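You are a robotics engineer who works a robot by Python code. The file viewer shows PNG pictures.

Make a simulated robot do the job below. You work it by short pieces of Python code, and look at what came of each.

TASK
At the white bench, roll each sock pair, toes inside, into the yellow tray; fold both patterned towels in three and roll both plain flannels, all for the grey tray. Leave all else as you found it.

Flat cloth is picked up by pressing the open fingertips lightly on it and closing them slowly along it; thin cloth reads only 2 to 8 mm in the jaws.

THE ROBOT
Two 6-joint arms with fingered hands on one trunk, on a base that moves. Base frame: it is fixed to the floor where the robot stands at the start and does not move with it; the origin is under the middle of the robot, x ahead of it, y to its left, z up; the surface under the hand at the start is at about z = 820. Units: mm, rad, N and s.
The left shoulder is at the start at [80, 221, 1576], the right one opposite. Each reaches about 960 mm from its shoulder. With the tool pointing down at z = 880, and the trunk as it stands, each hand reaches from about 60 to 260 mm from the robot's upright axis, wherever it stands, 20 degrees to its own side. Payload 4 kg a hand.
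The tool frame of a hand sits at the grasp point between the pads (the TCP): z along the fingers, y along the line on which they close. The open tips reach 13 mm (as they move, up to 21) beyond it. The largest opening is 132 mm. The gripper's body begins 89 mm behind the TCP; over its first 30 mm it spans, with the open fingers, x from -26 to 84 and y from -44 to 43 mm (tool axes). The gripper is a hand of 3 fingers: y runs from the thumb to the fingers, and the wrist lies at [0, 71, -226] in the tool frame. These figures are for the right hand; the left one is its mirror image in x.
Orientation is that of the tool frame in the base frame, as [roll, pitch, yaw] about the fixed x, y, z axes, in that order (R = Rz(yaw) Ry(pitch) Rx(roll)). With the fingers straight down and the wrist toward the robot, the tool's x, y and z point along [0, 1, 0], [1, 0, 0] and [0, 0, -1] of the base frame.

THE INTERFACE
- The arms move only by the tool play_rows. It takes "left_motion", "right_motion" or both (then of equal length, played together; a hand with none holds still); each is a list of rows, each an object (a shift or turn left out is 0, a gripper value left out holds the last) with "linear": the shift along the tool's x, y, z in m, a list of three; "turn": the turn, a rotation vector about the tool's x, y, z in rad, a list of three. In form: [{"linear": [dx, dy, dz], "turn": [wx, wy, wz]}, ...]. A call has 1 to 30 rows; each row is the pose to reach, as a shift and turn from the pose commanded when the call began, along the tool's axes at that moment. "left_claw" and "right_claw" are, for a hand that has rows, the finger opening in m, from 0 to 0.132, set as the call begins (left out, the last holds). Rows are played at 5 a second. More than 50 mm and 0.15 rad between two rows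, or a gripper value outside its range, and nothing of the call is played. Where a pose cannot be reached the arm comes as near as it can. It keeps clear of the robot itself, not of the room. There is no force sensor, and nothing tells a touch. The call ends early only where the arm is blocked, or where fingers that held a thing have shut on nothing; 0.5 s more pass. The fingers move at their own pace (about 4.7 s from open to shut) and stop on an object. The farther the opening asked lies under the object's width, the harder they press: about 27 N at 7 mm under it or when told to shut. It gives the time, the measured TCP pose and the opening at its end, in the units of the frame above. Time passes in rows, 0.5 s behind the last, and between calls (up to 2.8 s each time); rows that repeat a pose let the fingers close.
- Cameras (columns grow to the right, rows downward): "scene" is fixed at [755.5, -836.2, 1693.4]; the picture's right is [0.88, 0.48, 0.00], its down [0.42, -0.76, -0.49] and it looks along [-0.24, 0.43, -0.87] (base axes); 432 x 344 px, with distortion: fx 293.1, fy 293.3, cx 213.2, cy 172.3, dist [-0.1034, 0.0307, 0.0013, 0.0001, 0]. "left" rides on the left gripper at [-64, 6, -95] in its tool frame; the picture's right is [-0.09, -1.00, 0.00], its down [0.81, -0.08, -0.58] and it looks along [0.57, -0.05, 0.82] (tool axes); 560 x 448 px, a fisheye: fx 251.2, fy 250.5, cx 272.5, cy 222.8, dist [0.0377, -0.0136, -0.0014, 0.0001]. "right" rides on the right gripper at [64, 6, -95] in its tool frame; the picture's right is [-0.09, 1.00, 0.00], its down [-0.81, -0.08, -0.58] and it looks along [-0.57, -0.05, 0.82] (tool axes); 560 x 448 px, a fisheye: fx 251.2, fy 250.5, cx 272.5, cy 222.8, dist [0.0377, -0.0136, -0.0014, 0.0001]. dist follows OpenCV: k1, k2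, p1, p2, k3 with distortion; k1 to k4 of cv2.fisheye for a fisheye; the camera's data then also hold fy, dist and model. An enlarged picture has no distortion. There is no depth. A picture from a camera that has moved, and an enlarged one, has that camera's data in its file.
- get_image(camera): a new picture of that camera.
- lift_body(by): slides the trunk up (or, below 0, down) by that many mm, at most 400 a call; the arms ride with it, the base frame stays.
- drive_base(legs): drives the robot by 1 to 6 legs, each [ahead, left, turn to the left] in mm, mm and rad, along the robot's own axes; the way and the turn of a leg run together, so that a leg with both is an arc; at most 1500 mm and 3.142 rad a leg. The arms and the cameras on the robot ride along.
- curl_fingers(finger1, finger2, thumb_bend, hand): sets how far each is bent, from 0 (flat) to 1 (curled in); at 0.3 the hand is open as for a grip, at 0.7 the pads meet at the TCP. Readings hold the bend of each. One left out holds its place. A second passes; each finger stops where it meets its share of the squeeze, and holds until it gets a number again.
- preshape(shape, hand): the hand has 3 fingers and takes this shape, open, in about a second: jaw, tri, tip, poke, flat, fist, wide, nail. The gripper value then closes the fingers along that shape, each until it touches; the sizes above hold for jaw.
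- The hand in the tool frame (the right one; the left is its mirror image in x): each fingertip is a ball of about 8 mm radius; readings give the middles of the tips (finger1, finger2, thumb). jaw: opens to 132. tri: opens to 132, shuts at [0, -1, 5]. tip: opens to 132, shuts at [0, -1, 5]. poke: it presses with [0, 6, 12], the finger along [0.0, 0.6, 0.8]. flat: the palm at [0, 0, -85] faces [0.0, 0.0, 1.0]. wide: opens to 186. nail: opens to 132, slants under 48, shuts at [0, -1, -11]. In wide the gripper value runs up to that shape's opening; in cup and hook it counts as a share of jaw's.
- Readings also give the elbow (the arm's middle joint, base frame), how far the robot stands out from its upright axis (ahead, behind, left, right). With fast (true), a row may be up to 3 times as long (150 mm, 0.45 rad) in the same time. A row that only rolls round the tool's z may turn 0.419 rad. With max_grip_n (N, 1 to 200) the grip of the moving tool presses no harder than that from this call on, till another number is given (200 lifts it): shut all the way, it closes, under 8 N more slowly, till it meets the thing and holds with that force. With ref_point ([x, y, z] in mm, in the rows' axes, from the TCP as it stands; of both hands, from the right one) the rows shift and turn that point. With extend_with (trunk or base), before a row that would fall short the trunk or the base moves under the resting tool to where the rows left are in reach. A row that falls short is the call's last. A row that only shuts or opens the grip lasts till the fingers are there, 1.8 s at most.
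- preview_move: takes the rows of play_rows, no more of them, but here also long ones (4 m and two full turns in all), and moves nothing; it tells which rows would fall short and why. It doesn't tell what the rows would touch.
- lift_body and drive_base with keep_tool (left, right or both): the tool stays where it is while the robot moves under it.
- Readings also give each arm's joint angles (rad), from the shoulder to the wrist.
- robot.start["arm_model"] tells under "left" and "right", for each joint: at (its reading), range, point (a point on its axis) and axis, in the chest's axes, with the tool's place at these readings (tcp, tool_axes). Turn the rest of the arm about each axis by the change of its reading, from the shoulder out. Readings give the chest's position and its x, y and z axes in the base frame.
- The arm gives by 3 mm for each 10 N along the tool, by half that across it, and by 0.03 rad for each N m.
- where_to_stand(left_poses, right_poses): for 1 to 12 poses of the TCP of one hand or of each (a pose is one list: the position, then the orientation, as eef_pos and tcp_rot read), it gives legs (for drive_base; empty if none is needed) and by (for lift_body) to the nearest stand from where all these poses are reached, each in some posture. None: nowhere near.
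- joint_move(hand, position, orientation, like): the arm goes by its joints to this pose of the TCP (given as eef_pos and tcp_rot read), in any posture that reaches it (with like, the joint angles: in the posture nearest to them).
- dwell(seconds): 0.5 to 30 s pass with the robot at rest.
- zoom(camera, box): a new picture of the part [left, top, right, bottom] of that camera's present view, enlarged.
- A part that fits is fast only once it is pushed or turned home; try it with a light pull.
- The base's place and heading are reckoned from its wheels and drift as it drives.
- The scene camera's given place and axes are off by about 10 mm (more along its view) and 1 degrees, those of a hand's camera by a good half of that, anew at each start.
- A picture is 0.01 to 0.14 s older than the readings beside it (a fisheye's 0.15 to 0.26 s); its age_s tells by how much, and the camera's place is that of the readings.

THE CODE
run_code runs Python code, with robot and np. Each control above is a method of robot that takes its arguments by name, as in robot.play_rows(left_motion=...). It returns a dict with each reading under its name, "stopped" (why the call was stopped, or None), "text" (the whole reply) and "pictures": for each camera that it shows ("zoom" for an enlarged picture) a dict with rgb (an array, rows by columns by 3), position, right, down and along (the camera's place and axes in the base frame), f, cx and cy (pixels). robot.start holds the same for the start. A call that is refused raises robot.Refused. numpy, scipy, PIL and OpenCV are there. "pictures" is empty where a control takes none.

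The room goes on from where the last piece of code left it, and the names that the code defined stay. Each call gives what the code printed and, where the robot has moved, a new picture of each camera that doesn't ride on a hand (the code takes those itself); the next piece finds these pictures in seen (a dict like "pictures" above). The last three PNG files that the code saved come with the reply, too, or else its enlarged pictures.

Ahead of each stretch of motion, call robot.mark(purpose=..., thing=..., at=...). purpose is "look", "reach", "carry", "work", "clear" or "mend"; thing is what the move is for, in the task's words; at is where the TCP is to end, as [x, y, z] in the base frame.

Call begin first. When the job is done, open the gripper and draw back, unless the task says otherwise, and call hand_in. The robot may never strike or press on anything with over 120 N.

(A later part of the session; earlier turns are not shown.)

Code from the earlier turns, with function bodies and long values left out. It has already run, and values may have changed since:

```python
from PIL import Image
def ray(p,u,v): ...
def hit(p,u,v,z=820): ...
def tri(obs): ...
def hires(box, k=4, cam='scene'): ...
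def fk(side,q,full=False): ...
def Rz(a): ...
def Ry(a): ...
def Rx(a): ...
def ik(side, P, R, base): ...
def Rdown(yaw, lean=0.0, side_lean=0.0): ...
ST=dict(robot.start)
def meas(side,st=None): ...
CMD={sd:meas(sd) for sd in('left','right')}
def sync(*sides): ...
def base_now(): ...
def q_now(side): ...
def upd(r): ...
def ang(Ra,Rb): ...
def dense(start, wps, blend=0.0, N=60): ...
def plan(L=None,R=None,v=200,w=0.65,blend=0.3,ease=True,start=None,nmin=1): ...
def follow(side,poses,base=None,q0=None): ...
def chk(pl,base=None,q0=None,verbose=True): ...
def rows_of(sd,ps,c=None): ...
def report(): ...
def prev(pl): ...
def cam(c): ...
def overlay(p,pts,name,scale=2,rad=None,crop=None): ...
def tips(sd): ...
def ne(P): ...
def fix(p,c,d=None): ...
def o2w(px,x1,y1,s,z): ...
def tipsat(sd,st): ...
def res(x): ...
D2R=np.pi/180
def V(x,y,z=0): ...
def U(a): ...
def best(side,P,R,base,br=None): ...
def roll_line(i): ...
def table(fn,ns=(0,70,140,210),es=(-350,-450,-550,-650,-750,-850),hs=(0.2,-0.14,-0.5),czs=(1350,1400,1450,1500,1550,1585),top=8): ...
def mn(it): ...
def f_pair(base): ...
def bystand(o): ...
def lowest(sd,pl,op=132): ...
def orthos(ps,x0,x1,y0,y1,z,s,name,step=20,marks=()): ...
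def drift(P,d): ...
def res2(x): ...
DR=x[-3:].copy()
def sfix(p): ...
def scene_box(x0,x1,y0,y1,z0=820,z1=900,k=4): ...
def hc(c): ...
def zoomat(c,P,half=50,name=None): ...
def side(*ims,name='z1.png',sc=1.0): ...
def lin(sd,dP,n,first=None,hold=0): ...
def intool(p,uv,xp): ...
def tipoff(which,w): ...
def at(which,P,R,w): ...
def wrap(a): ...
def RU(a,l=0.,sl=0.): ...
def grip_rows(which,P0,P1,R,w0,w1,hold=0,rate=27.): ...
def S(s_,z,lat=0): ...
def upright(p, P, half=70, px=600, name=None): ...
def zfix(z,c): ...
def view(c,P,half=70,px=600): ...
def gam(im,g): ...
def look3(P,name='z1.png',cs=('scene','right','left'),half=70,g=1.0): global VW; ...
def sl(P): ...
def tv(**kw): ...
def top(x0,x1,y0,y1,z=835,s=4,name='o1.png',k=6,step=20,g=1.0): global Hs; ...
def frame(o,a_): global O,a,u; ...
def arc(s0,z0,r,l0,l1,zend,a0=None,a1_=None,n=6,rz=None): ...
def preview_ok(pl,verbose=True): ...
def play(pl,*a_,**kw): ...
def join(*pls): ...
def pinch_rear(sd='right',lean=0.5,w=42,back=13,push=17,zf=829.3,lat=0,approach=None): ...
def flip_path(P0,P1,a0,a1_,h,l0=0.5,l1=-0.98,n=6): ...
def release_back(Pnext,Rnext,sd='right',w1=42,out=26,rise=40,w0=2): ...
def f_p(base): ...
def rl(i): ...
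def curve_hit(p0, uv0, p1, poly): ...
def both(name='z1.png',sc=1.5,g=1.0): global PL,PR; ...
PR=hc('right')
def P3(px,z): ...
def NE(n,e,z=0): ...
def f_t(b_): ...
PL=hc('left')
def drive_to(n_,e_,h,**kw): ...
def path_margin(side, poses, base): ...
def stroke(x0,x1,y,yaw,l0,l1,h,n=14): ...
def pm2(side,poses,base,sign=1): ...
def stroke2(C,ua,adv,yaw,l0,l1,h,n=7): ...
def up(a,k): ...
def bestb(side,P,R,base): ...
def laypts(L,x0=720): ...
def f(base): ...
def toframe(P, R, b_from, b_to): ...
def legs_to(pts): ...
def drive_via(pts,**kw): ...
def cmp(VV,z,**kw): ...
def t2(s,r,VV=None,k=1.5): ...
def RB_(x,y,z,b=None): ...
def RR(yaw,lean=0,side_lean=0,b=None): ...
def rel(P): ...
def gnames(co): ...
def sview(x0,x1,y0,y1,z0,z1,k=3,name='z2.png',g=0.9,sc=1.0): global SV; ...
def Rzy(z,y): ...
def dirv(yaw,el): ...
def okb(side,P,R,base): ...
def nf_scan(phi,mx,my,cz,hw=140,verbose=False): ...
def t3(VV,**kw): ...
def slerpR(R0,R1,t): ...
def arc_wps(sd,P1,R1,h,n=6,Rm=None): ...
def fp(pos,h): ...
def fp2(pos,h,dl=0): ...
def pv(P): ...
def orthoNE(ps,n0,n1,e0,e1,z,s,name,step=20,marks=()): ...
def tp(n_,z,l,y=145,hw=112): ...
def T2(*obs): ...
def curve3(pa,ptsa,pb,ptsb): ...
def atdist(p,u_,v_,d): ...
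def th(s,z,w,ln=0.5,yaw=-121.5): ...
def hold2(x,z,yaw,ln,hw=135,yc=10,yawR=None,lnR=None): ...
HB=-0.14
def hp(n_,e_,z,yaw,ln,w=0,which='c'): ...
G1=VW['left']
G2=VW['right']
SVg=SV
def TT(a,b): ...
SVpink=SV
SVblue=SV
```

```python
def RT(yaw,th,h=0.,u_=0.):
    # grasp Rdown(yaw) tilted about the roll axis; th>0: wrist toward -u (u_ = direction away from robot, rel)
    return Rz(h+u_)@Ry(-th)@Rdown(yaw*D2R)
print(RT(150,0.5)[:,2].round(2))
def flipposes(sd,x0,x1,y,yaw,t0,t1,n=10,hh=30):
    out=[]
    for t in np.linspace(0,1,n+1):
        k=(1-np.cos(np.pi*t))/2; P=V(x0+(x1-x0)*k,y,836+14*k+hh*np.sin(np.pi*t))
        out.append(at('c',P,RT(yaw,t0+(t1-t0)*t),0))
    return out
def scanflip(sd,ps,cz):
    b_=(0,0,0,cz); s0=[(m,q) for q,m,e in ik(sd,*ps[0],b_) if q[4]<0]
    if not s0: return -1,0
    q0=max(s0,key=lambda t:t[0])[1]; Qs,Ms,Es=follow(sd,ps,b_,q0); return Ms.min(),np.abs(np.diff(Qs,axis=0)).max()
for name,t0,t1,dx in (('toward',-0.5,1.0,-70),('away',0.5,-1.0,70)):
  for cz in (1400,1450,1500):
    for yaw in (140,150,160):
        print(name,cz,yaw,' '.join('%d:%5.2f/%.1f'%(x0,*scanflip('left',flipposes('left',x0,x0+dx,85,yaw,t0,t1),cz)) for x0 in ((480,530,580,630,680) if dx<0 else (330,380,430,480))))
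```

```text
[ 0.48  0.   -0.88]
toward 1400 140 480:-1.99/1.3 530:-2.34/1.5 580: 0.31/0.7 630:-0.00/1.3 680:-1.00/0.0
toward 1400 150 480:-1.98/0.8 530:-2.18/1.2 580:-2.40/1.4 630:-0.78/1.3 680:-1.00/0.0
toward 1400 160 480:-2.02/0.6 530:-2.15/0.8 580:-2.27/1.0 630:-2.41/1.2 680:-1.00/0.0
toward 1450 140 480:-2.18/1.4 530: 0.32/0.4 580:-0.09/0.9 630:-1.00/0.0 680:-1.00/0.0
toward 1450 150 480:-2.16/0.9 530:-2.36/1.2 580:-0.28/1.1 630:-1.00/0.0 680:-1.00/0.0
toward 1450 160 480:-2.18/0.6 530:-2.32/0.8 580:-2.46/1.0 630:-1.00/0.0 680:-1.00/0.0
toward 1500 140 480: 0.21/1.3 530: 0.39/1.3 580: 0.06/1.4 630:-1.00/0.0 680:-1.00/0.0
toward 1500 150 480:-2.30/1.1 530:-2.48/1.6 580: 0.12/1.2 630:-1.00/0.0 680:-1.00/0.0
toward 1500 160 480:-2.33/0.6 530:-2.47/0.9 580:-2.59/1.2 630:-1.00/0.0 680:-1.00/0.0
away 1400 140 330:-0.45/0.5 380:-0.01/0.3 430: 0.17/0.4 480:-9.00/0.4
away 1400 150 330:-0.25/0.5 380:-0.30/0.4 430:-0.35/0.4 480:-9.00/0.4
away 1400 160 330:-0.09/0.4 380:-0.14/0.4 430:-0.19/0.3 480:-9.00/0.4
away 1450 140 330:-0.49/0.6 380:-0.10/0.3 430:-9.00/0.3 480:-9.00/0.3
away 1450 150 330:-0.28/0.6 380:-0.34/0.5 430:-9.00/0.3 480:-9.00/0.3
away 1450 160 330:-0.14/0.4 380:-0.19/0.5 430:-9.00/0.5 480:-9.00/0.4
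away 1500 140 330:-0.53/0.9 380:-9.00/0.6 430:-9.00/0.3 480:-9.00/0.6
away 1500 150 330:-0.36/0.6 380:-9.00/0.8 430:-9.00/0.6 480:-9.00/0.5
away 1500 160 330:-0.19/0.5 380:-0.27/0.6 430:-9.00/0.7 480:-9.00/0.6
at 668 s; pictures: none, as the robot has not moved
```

```python
def flipU(sd,x,y0,y1,u_,l0,l1,n=10,hh=30):
    out=[]
    for t in np.linspace(0,1,n+1):
        k=(1-np.cos(np.pi*t))/2; P=V(x,y0+(y1-y0)*k,836+14*k+hh*np.sin(np.pi*t)); l=l0+(l1-l0)*t
        out.append(at('c',P,Rdown((u_-180)*D2R,l) if sd=='right' else Rdown(u_*D2R,-l),0))
    return out
for cz in (1422,1460):
  for y0 in (-300,-220,-140,-60,20):
    print(cz,y0,'R',' '.join('%d:%5.2f'%(x,scanflip('right',flipU('right',x,y0,y0+80,90,0.5,-1.0),cz)[0]) for x in (400,450,500,550)),' L',' '.join('%d:%5.2f'%(x,scanflip('left',flipU('left',x,y0,y0+80,90,0.5,-1.0),cz)[0]) for x in (300,340,380,420)))
robot.mark(purpose='reach',thing='pink flannel',at=[450,-95,880])
drive_via([(-10,-75,-0.14)])
print(ne(CMD['left'][0]),ne(CMD['right'][0]))
both('z3.png',0.75)
look3(V(623,-60,836),'z1.png',half=60,g=0.8)
```

```text
1422 -300 R 400:-0.16 450:-0.09 500:-0.01 550: 0.07  L 300: 0.26 340: 0.12 380:-1.00 420:-1.00
1422 -220 R 400:-0.02 450: 0.04 500: 0.10 550: 0.16  L 300: 0.29 340: 0.36 380: 0.43 420: 0.50
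1422 -140 R 400: 0.18 450: 0.21 500: 0.25 550: 0.29  L 300: 0.36 340: 0.43 380: 0.50 420: 0.54
1422 -60 R 400: 0.24 450: 0.29 500: 0.35 550:-9.00  L 300: 0.27 340: 0.29 380: 0.31 420: 0.32
1422 20 R 400: 0.32 450: 0.19 500:-9.00 550:-9.00  L 300:-0.04 340: 0.02 380: 0.07 420: 0.11
1460 -300 R 400:-0.11 450:-0.03 500: 0.05 550: 0.15  L 300:-1.00 340:-1.00 380:-1.00 420:-1.00
1460 -220 R 400: 0.03 450: 0.09 500: 0.15 550: 0.22  L 300: 0.30 340: 0.38 380: 0.45 420: 0.28
1460 -140 R 400: 0.22 450: 0.26 500: 0.30 550: 0.34  L 300: 0.37 340: 0.44 380: 0.51 420: 0.52
1460 -60 R 400: 0.35 450: 0.40 500: 0.16 550:-9.00  L 300: 0.26 340: 0.28 380: 0.30 420: 0.31
1460 20 R 400: 0.26 450:-9.00 500:-9.00 550:-9.00  L 300:-0.03 340: 0.03 380: 0.07 420: 0.10
drive None [-20.9, -72.9, -0.137] [-11. -75.] 674.0
[625.  48.] [ 624. -182.]
at 674 s; pictures: scene, z3.png, z1.png
```

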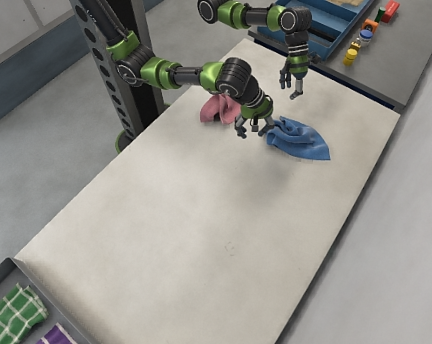

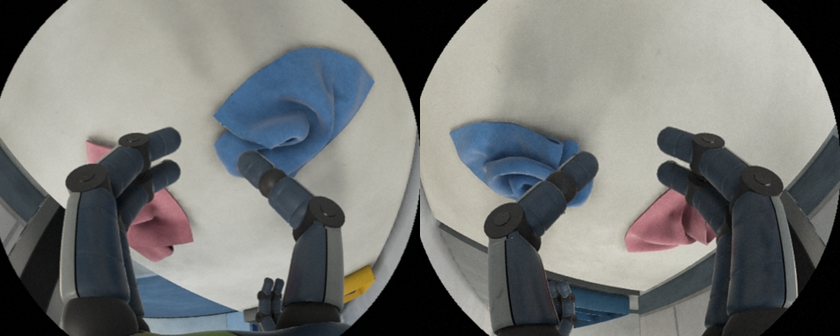

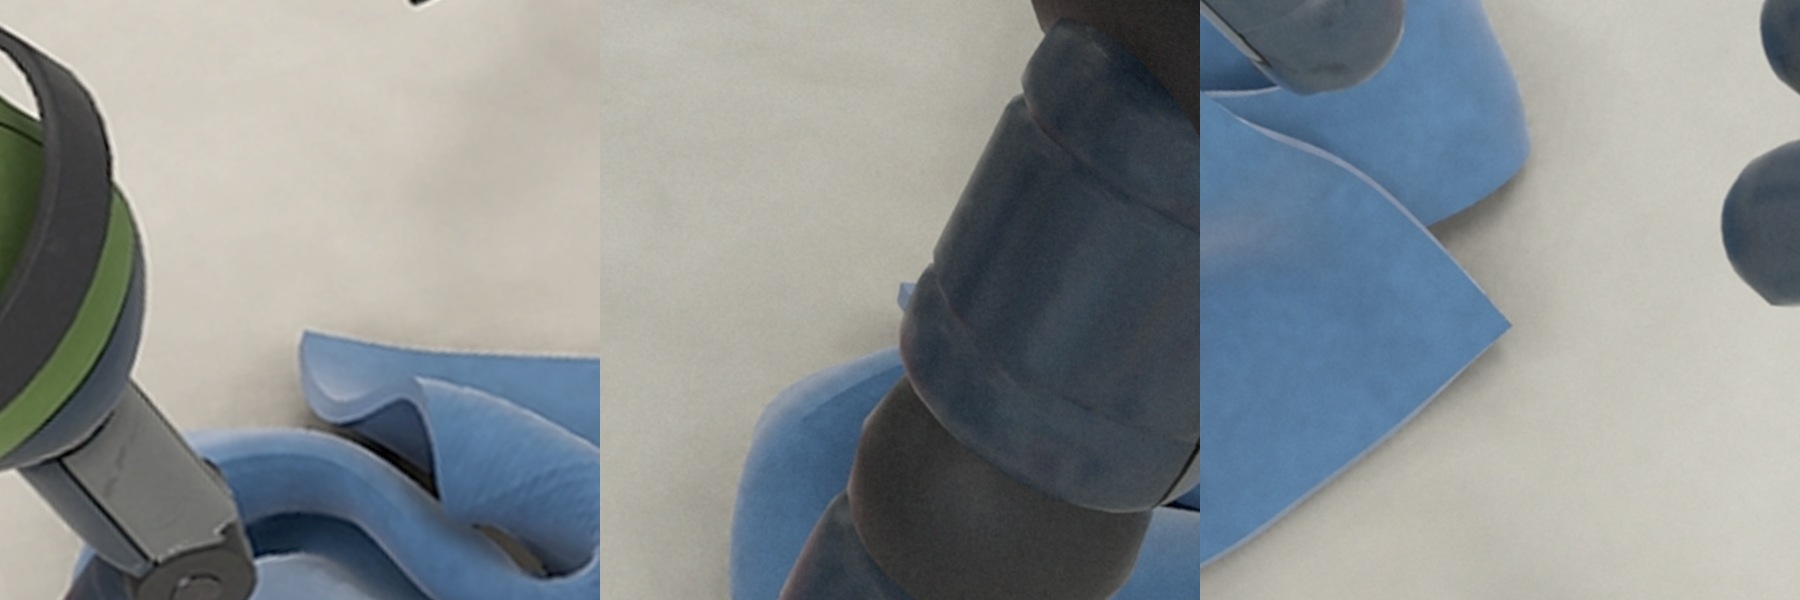

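```python
X=cmp(VW,836,scene=(305,331),right=(901,283),left=(1512,324))
Xh,_=t3(VW,right=(901,283),left=(1512,324)); d=Xh-hit(VW['scene'],305,331,Xh[2]); print(d); DR[:2]+=d[:2]
for S_ in (SVpink,SVblue): S_['position']=S_['position']+np.r_[d[:2],0]
PLb,PRb=PL,PR
zl=zfix(zoomat('left',V(740,-120,835),120),'left'); zr=zfix(zoomat('right',V(740,-120,835),100),'right'); ZLb,ZRb=zl,zr
side(up(gam(zl['rgb'],0.7),1.4),up(gam(zr['rgb'],0.7),1.4),name='z1.png')
orthoNE([SVpink,PL,PR],300,560,-220,140,828,1.7,'z2.png')
```

```text
scene [625.6 -68.1 836. ]
   right [623.4 -54.6 836. ]
   left [623.4 -54.2 836. ]
   hands [623.4 -54.3 835.8] [0.1 0.1]
   all [623.4 -56.8 831.5] [5.6 4.9 1.4]
[-2.17606799 13.61861513  0.        ]
at 674 s; pictures: z1.png, z2.png
```

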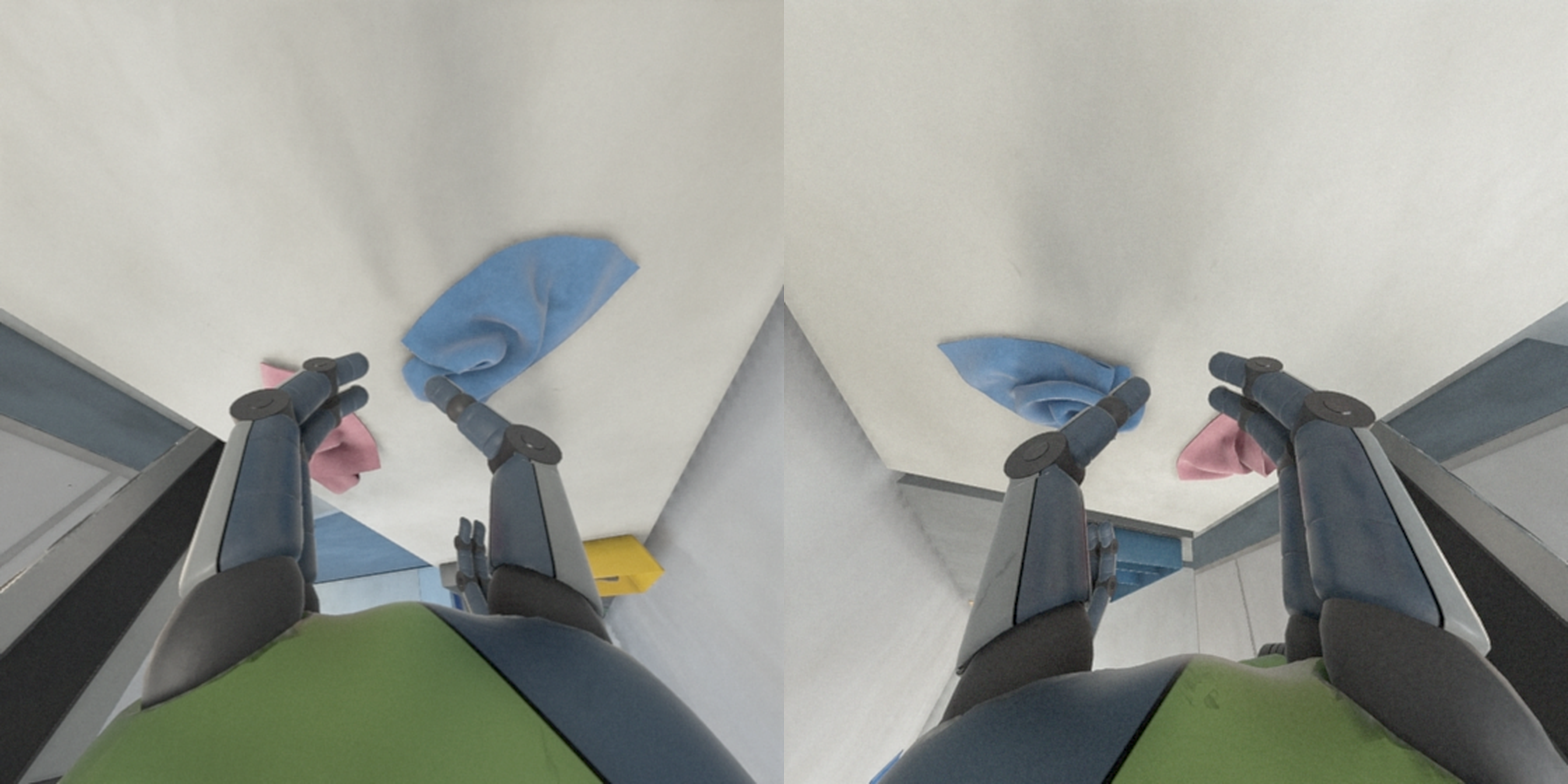

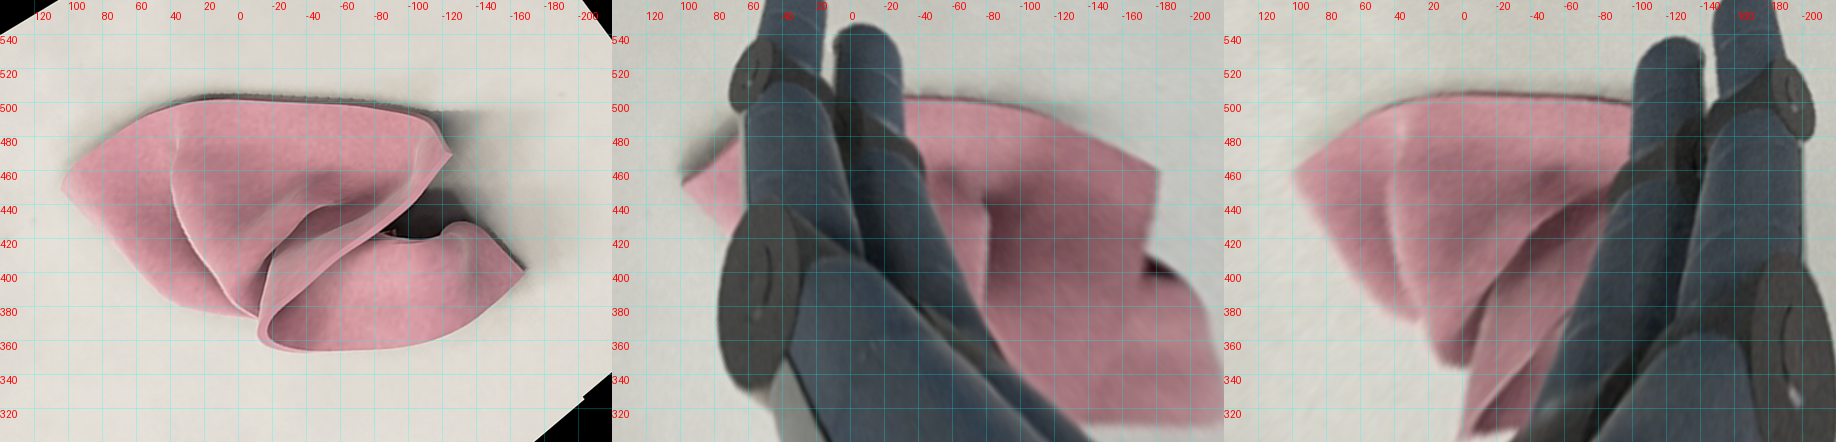

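```python
def seqscan(psi,xc,yc,cz,verbose=False):
    ax=U(psi*D2R); uu=U((psi-90)*D2R); C=V(xc,yc); res={}
    prof=[(215,1115,0.2),(190,1070,0.2),(90,975,0.15),(-5,885,0.0),(25,870,-0.3),(50,846,-0.5)]
    for sd,sg in (('left',1),('right',-1)):
        ps=[]
        for i in range(len(prof)-1):
            for t in (0,0.33,0.67):
                s_,z,l=np.array(prof[i])*(1-t)+np.array(prof[i+1])*t
                P=C+uu*s_+ax*sg*120+V(0,0,z)
                ps.append(at('c',P,Rdown((psi+90)*D2R,l) if sg>0 else Rdown((psi-90)*D2R,-l),0))
        res[sd]=scanflip(sd,ps,cz)[0]
    ms=[]
    for s0 in (10,60,110,165):
        ps=[]
        for t in np.linspace(0,1,11):
            k=(1-np.cos(np.pi*t))/2; P=C+uu*(s0+80*k)+V(0,0,836+14*k+30*np.sin(np.pi*t))
            ps.append(at('c',P,Rdown((psi+90)*D2R,0.5-1.5*t),0))
        ms.append(scanflip('left',ps,cz)[0])
    return res['left'],res['right'],min(ms)
out=[]
for psi in (15,25,35,45,55):
  for cz in (1422,1470,1520):
    for xc in (300,340,380,420):
      for yc in (60,120,180,240):
        r_=seqscan(psi,xc,yc,cz); out.append((min(r_),psi,cz,xc,yc,np.round(r_,2)))
out.sort(key=lambda t:-t[0])
for o in out[:25]: print(o[1:])
```

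```text
(15, 1520, 300, 240, array([ 0.3 , -0.  ,  0.12]))
(15, 1520, 340, 240, array([ 0.31, -0.03,  0.2 ]))
(25, 1520, 300, 240, array([ 0.36, -0.11,  0.23]))
(15, 1470, 300, 240, array([ 0.19, -0.17,  0.05]))
(15, 1470, 340, 240, array([ 0.21, -0.19,  0.13]))
(15, 1470, 380, 240, array([ 0.24, -0.2 ,  0.19]))
(15, 1470, 300, 180, array([ 0.28, -0.23,  0.23]))
(25, 1470, 300, 240, array([ 0.25, -0.26,  0.16]))
(15, 1470, 340, 180, array([ 0.3 , -0.26,  0.27]))
(25, 1470, 340, 240, array([ 0.28, -0.27,  0.26]))
(15, 1422, 420, 240, array([ 0.19, -0.32,  0.2 ]))
(35, 1470, 300, 240, array([ 0.3 , -0.33,  0.2 ]))
(25, 1470, 300, 180, array([ 0.33, -0.33,  0.17]))
(15, 1422, 380, 240, array([ 0.16, -0.34,  0.14]))
(15, 1422, 300, 240, array([ 0.1 , -0.34, -0.01]))
(15, 1422, 340, 240, array([ 0.12, -0.34,  0.07]))
(25, 1422, 380, 240, array([ 0.22, -0.38,  0.17]))
(25, 1422, 340, 240, array([ 0.18, -0.39,  0.14]))
(25, 1422, 300, 240, array([ 0.15, -0.4 ,  0.11]))
(45, 1470, 300, 240, array([ 0.35, -0.4 ,  0.11]))
(15, 1422, 380, 180, array([ 0.23, -0.41,  0.18]))
(15, 1422, 300, 180, array([ 0.18, -0.41,  0.11]))
(15, 1422, 340, 180, array([ 0.2 , -0.42,  0.14]))
(35, 1422, 340, 240, array([ 0.23, -0.44,  0.14]))
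(35, 1422, 300, 240, array([ 0.19, -0.45,  0.11]))
at 674 s; pictures: none, as the robot has not moved
```

```python
def holdseq(psi,xc,yc,tw=-25,sl=-0.35,hw=120):
    ax=U(psi*D2R); uu=U((psi-90)*D2R); C=V(xc,yc); res={}
    prof=[(215,1110,0.2,1),(190,1068,0.2,1),(90,975,0.15,0.7),(-5,885,0.0,0.4),(25,870,-0.3,0.2),(50,846,-0.5,0.1)]
    for sd,sg in (('left',1),('right',-1)):
        ps=[]
        for i in range(len(prof)-1):
            for t in (0,0.33,0.67):
                s_,z,l,k=np.array(prof[i])*(1-t)+np.array(prof[i+1])*t
                P=C+uu*s_+ax*sg*hw+V(0,0,z)
                ps.append(at('c',P,Rdown((psi+90)*D2R,l) if sg>0 else Rdown((psi-90+tw*k)*D2R,-l*(1-k)+0.1*k,sl*max(k,0.5)),0))
        res[sd]=ps
    return res
out=[]
for psi in (15,25,35,45):
  for cz in (1422,1470,1520):
    for xc in (320,360,400,440):
      for yc in (60,120,180,240):
        mf=seqscan(psi,xc,yc,cz)[2]
        if mf<0.08: continue
        for tw,sl in ((-25,-0.35),(-50,-0.2),(-45,-0.45),(0,-0.6)):
            h_=holdseq(psi,xc,yc,tw,sl); r_=(scanflip('left',h_['left'],cz)[0],scanflip('right',h_['right'],cz)[0],mf)
            out.append((min(r_),psi,cz,xc,yc,tw,sl,np.round(r_,2)))
out.sort(key=lambda t:-t[0])
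for o in out[:25]: print(o[1:])
```

```text
(45, 1422, 320, 240, -50, -0.2, array([0.27, 0.08, 0.12]))
(35, 1422, 360, 240, 0, -0.6, array([0.27, 0.04, 0.16]))
(35, 1422, 360, 240, -50, -0.2, array([0.27, 0.04, 0.16]))
(45, 1422, 320, 240, -25, -0.35, array([0.27, 0.03, 0.12]))
(35, 1422, 360, 240, -25, -0.35, array([0.27, 0.03, 0.16]))
(15, 1422, 440, 240, -50, -0.2, array([0.22, 0.03, 0.22]))
(35, 1470, 320, 240, 0, -0.6, array([0.33, 0.02, 0.21]))
(25, 1422, 400, 240, -50, -0.2, array([0.25, 0.02, 0.19]))
(15, 1470, 400, 240, -45, -0.45, array([0.26, 0.01, 0.22]))
(15, 1470, 400, 240, -50, -0.2, array([0.26, 0.01, 0.22]))
(35, 1470, 320, 240, -50, -0.2, array([0.33, 0.01, 0.21]))
(15, 1422, 440, 240, -45, -0.45, array([0.22, 0.  , 0.22]))
(35, 1470, 320, 240, -25, -0.35, array([ 0.33, -0.  ,  0.21]))
(25, 1422, 400, 240, -25, -0.35, array([ 0.25, -0.01,  0.19]))
(25, 1470, 360, 240, -50, -0.2, array([ 0.3 , -0.01,  0.19]))
(15, 1422, 440, 240, -25, -0.35, array([ 0.22, -0.01,  0.22]))
(45, 1422, 320, 240, -45, -0.45, array([ 0.27, -0.02,  0.12]))
(25, 1422, 400, 240, 0, -0.6, array([ 0.25, -0.02,  0.19]))
(45, 1422, 320, 240, 0, -0.6, array([ 0.27, -0.02,  0.12]))
(25, 1470, 360, 240, -25, -0.35, array([ 0.3 , -0.03,  0.19]))
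(15, 1470, 400, 240, -25, -0.35, array([ 0.26, -0.03,  0.22]))
(25, 1470, 360, 240, 0, -0.6, array([ 0.3 , -0.03,  0.19]))
(25, 1470, 360, 240, -45, -0.45, array([ 0.3 , -0.03,  0.19]))
(25, 1422, 400, 240, -45, -0.45, array([ 0.25, -0.04,  0.19]))
(15, 1470, 360, 240, -45, -0.45, array([ 0.23, -0.04,  0.16]))
at 674 s; pictures: none, as the robot has not moved
```

```python
robot.mark(purpose='reach',thing='pink flannel',at=[float(x) for x in NE(458,62,835)])
pl=plan(L=[(NE(462,66,905),Rdown(78*D2R+HB,0,0.15))],R=[(NE(478,-160,925),Rdown(-128*D2R+HB,0.1,0.0))],v=150); chk(pl); play(pl)
look3(NE(458,75,826),'z1.png',half=60,g=0.8); VL=VW
look3(NE(475,-130,850),'z2.png',half=60,g=0.8); VR=VW
```

```text
left rows 12 min margin 0.16 at 11 [-0.02  0.    1.92  0.74 -1.84  1.56] end [-0.02  0.    1.92  0.74 -1.84  1.56] max dq 0.12 elbow zmin 1047
right rows 12 min margin 0.30 at 0 [-0.14  0.35  1.61  0.31 -1.33  2.7 ] end [-0.17 -0.04  2.    0.52 -1.35  2.45] max dq 0.05 elbow zmin 1046
  left [466.4   2.7 905.2] err [-0.3  1.7  0.2] 0.003 w 34.3 q [-0.01  0.    1.92  0.74 -1.85  1.56] |  right [ 450.5 -223.8  925.4] err [-0.6  1.2  0.4] 0.003 w 33.6 q [-0.17 -0.04  2.01  0.51 -1.35  2.46] | t 677.5
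at 678 s; pictures: scene, z1.png, z2.png
```

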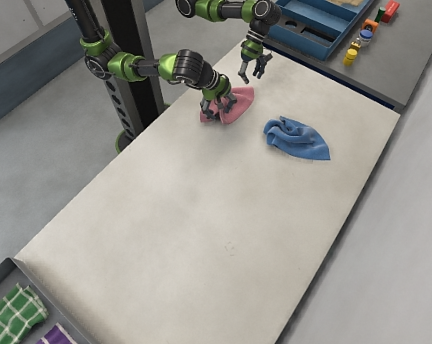

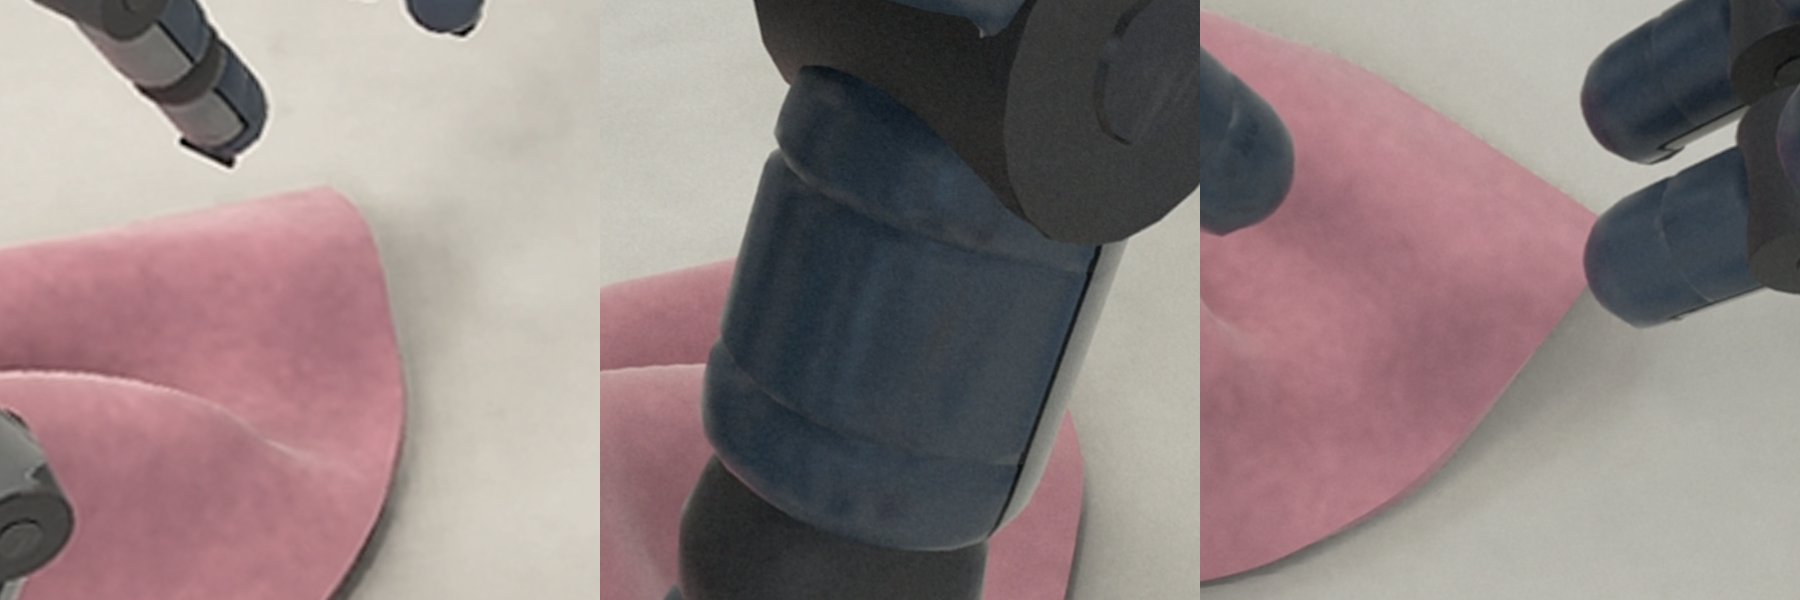

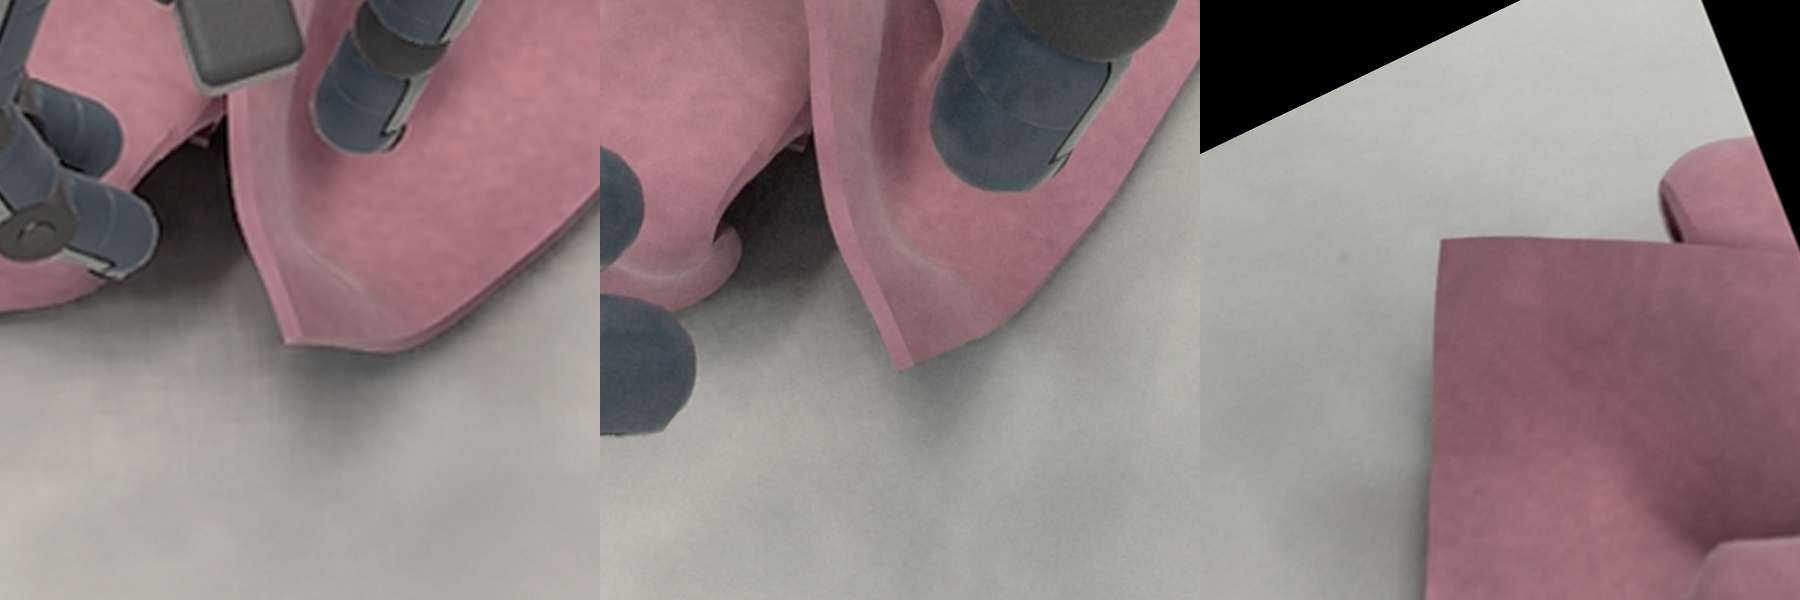

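```python
X=cmp(VR,850,scene=(299,338),right=(912,363),left=(1441,240))
print('right edge'); E1=curve3(VR['right'],[(912,363),(885,305),(855,235),(835,150),(827,50)],VR['left'],[(1441,240),(1550,237),(1680,243),(1800,255)])
print('far edge'); E2=curve3(VR['right'],[(950,347),(1000,322),(1060,262),(1130,170)],VR['left'],[(1441,240),(1436,330),(1430,450),(1427,600)])
print([ (*ne(p_),round(p_[2])) for p_ in np.r_[E1,E2]])
print('left corner region'); E3=curve3(VL['scene'],[(335,188),(365,220),(385,290),(403,390),(385,510)],VL['left'],[(1640,225),(1590,282),(1520,370),(1450,460),(1380,510),(1290,555),(1200,580)])
print([ (*ne(p_),round(p_[2])) for p_ in E3])
orthoNE([VL['scene'],VL['left']],400,520,20,130,826,5,'z1.png',step=10)
```

```text
scene [ 456.7 -203.7  850. ]
   right [ 459.8 -206.8  850. ]
   left [ 457.8 -218.1  850. ]
   hands [ 460.4 -209.4  856.4] [0.3 0.3]
   all [ 460.1 -209.2  856.9] [0.9 0.8 0.3]
right edge
[ 460.4 -209.4  856.4] [0.3 0.3] 0
[ 452.3 -201.9  860.1] [0. 0.] 29
[ 442.2 -192.4  864.7] [0. 0.] 68
[ 432.8 -179.6  870.5] [0. 0.] 105
[ 424.5 -163.7  878.4] [0. 0.] 148
far edge
[ 464.7 -198.2  844.2] [0. 0.] 62
[ 471.  -181.6  829.5] [0. 0.] 126
[ 478.5 -157.6  822.7] [0. 0.] 181
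[ 485.2 -136.9  837.8] [1.4 1.4] 199
[(np.float64(485.0), np.float64(-143.0), 856), (np.float64(476.0), np.float64(-137.0), 860), (np.float64(465.0), np.float64(-129.0), 865), (np.float64(454.0), np.float64(-118.0), 871), (np.float64(443.0), np.float64(-103.0), 878), (np.float64(488.0), np.float64(-132.0), 844), (np.float64(492.0), np.float64(-114.0), 829), (np.float64(496.0), np.float64(-89.0), 823), (np.float64(500.0), np.float64(-68.0), 838)]
left corner region
[461.6  38.1 831.2] [0. 0.] 8
[474.5  19.9 843.1] [0.1 0.1] 44
[483.7   5.6 840. ] [0.1 0.1] 72
[495.5 -17.2 837.9] [0. 0.] 120
[494.8 -25.3 811.7] [0.2 0.2] 133
[(np.float64(452.0), np.float64(102.0), 831), (np.float64(467.0), np.float64(86.0), 843), (np.float64(478.0), np.float64(73.0), 840), (np.float64(493.0), np.float64(52.0), 838), (np.float64(493.0), np.float64(44.0), 812)]
at 678 s; pictures: z1.png
```

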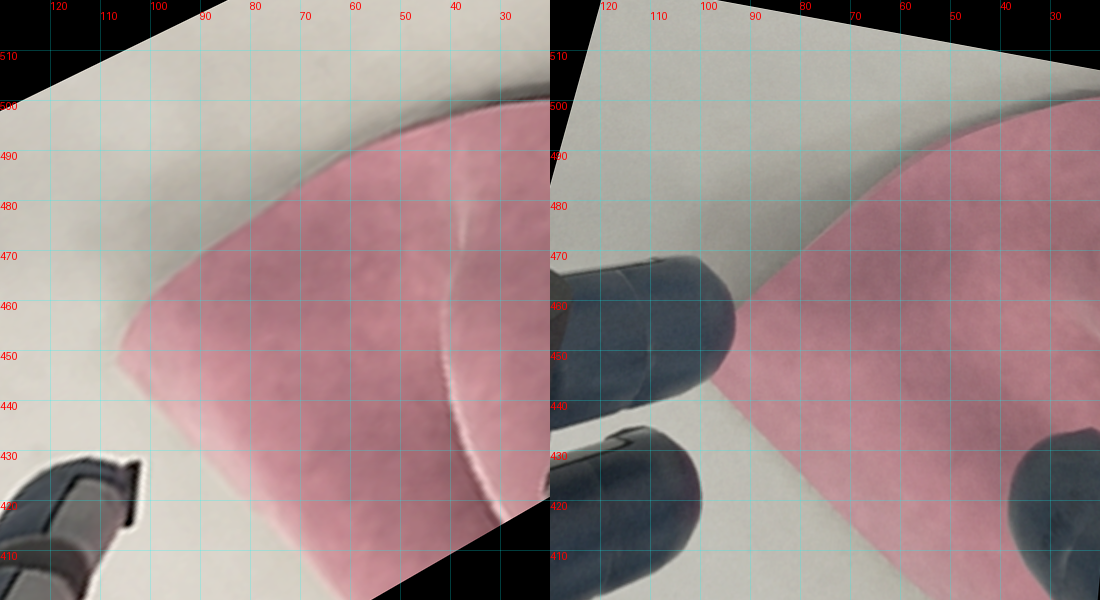

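```python
bs=(*ST['robot x, y, heading'],ST['chest position'][2])
RLp=Rdown(84*D2R+HB,0,0.03); PLp_=NE(450,61,834.8)
RRp=Rdown(-140*D2R+HB,0.5,0); PRc=NE(475,-123,850); PRp_=at('c',PRc,RRp,0)[0]
print(bestb('left',PLp_,RLp,bs),bestb('right',PRp_,RRp,bs))
pl=plan(L=[(PLp_+V(0,0,35),RLp),(PLp_,RLp)],R=[(PRp_-RRp[:,2]*42,RRp),(PRp_,RRp)],v=75); chk(pl)
play(pl,lc=28,rc=30)
look3(NE(452,70,826),'z1.png',half=60,g=0.8)
look3(PRc,'z2.png',half=50,g=0.8)
```

```text
0.30510335944253897 0.7129102259530096
left rows 9 min margin 0.17 at 0 [-0.02  0.01  1.91  0.74 -1.84  1.57] end [-0.05  0.    1.72  0.7  -1.7   1.6 ] max dq 0.03 elbow zmin 1047
right rows 9 min margin 0.53 at 2 [-0.15 -0.18  2.03  0.61 -1.07  2.41] end [-0.21 -0.27  1.86  0.86 -0.62  2.2 ] max dq 0.18 elbow zmin 1045
  left [454.2  -0.7 837.1] err [0.1 1.5 2.3] 0.005 w 27.6 q [-0.04 -0.    1.73  0.71 -1.71  1.6 ] |  right [ 450.8 -187.7  854.2] err [-0.4  1.5 -0.2] 0.007 w 29.0 q [-0.22 -0.27  1.86  0.83 -0.61  2.22] | t 680.8
at 681 s; pictures: scene, z1.png, z2.png
```

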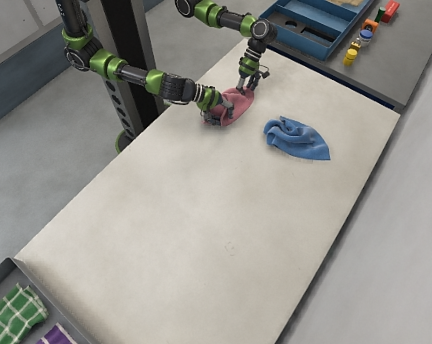

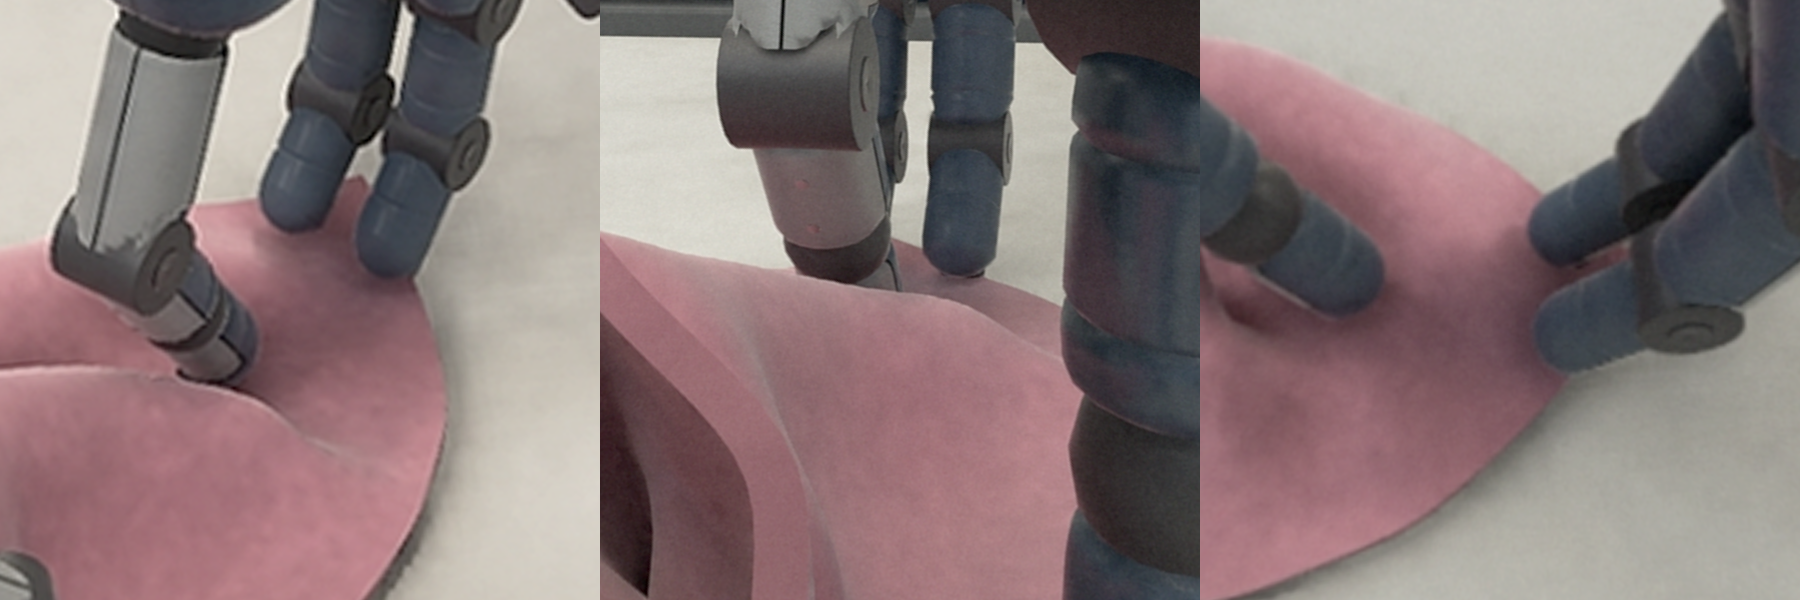

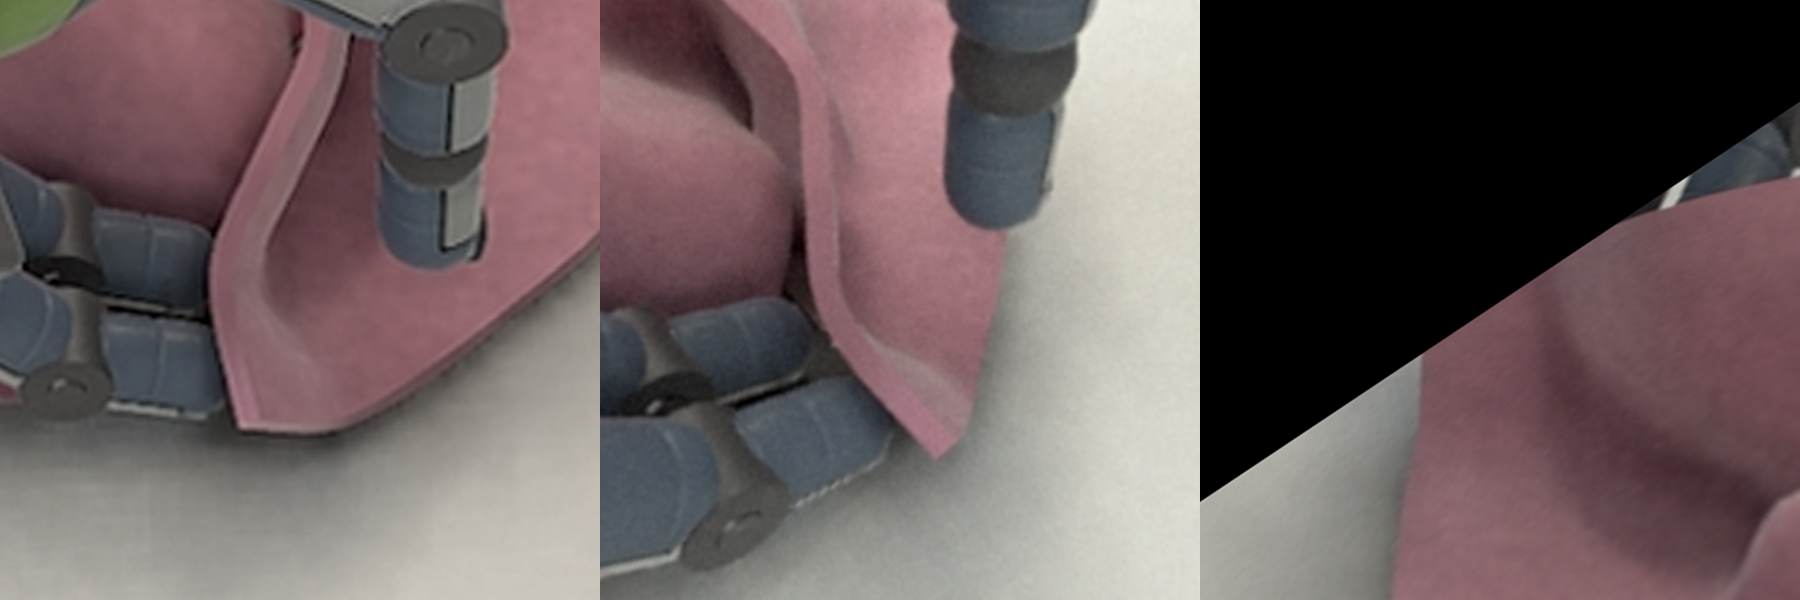

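```python
Pm,Rm=meas('right')
for kw in (dict(scene=(252,425),right=(952,445)),dict(scene=(232,290),right=(838,300)),dict(scene=(340,430),right=(975,385))):
    X,e_=t3(VW,**kw); print(ne(X),X[2],e_,'tool',(Rm.T@(X-Pm)).round(1))
E1=curve3(VW['scene'],[(252,425),(240,360),(234,290),(245,220),(280,140)],VW['right'],[(952,445),(900,390),(860,335),(838,290),(833,180),(822,100)])
print((E1-Pm)@Rm)
```

```text
[ 484. -149.] 849.6 [0.3 0.3] tool [27.2  9.7 -0. ]
[ 467. -130.] 856.0 [1.2 1.2] tool [ 1.7  7.4 -6. ]
[ 489. -130.] 834.1 [1.3 1.3] tool [15.8  2.6 21.4]
[ 457.6 -214.2  848.5] [0. 0.] 3
[ 450.5 -204.4  850.8] [0. 0.] 48
[ 444.9 -195.4  856.1] [0. 0.] 99
[ 443.7 -188.9  866.5] [0.1 0.1] 140
[ 443.5 -175.5  872.7] [0. 0.] 177
[[ 26.09052384  10.01954095   1.06377412]
 [ 13.99435057   9.66912965  -1.30340949]
 [  3.41300085   7.14232605  -5.97548628]
 [ -2.721357    -0.00152311 -14.00418879]
 [-14.22090748  -9.03115269 -16.1592189 ]]
at 681 s; pictures: none, as the robot has not moved
```

```python
robot.mark(purpose='work',thing='pink flannel',at=[float(x) for x in PLp_])
P1=PRp_+RRp@V(7,2,5)
play({'left':[(PLp_,RLp)]*6,'right':[((PRp_+P1)/2,RRp)]+[(P1,RRp)]*5},lc=0,rc=0)
both('z3.png',0.8)
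look3(NE(452,65,830),'z1.png',half=60,g=0.8)
look3(PRc,'z2.png',half=50,g=0.8)
```

```text
left [454.7  -0.8 837.5] err [0.6 1.4 2.7] 0.005 w 0.0 q [-0.04 -0.    1.73  0.71 -1.71  1.6 ] |  right [ 455.6 -193.4  848.9] err [ 0.1  1.4 -0.1] 0.007 w 0.0 q [-0.2  -0.26  1.84  0.87 -0.62  2.18] | t 682.7
at 683 s; pictures: scene, z3.png, z1.png, z2.png
```

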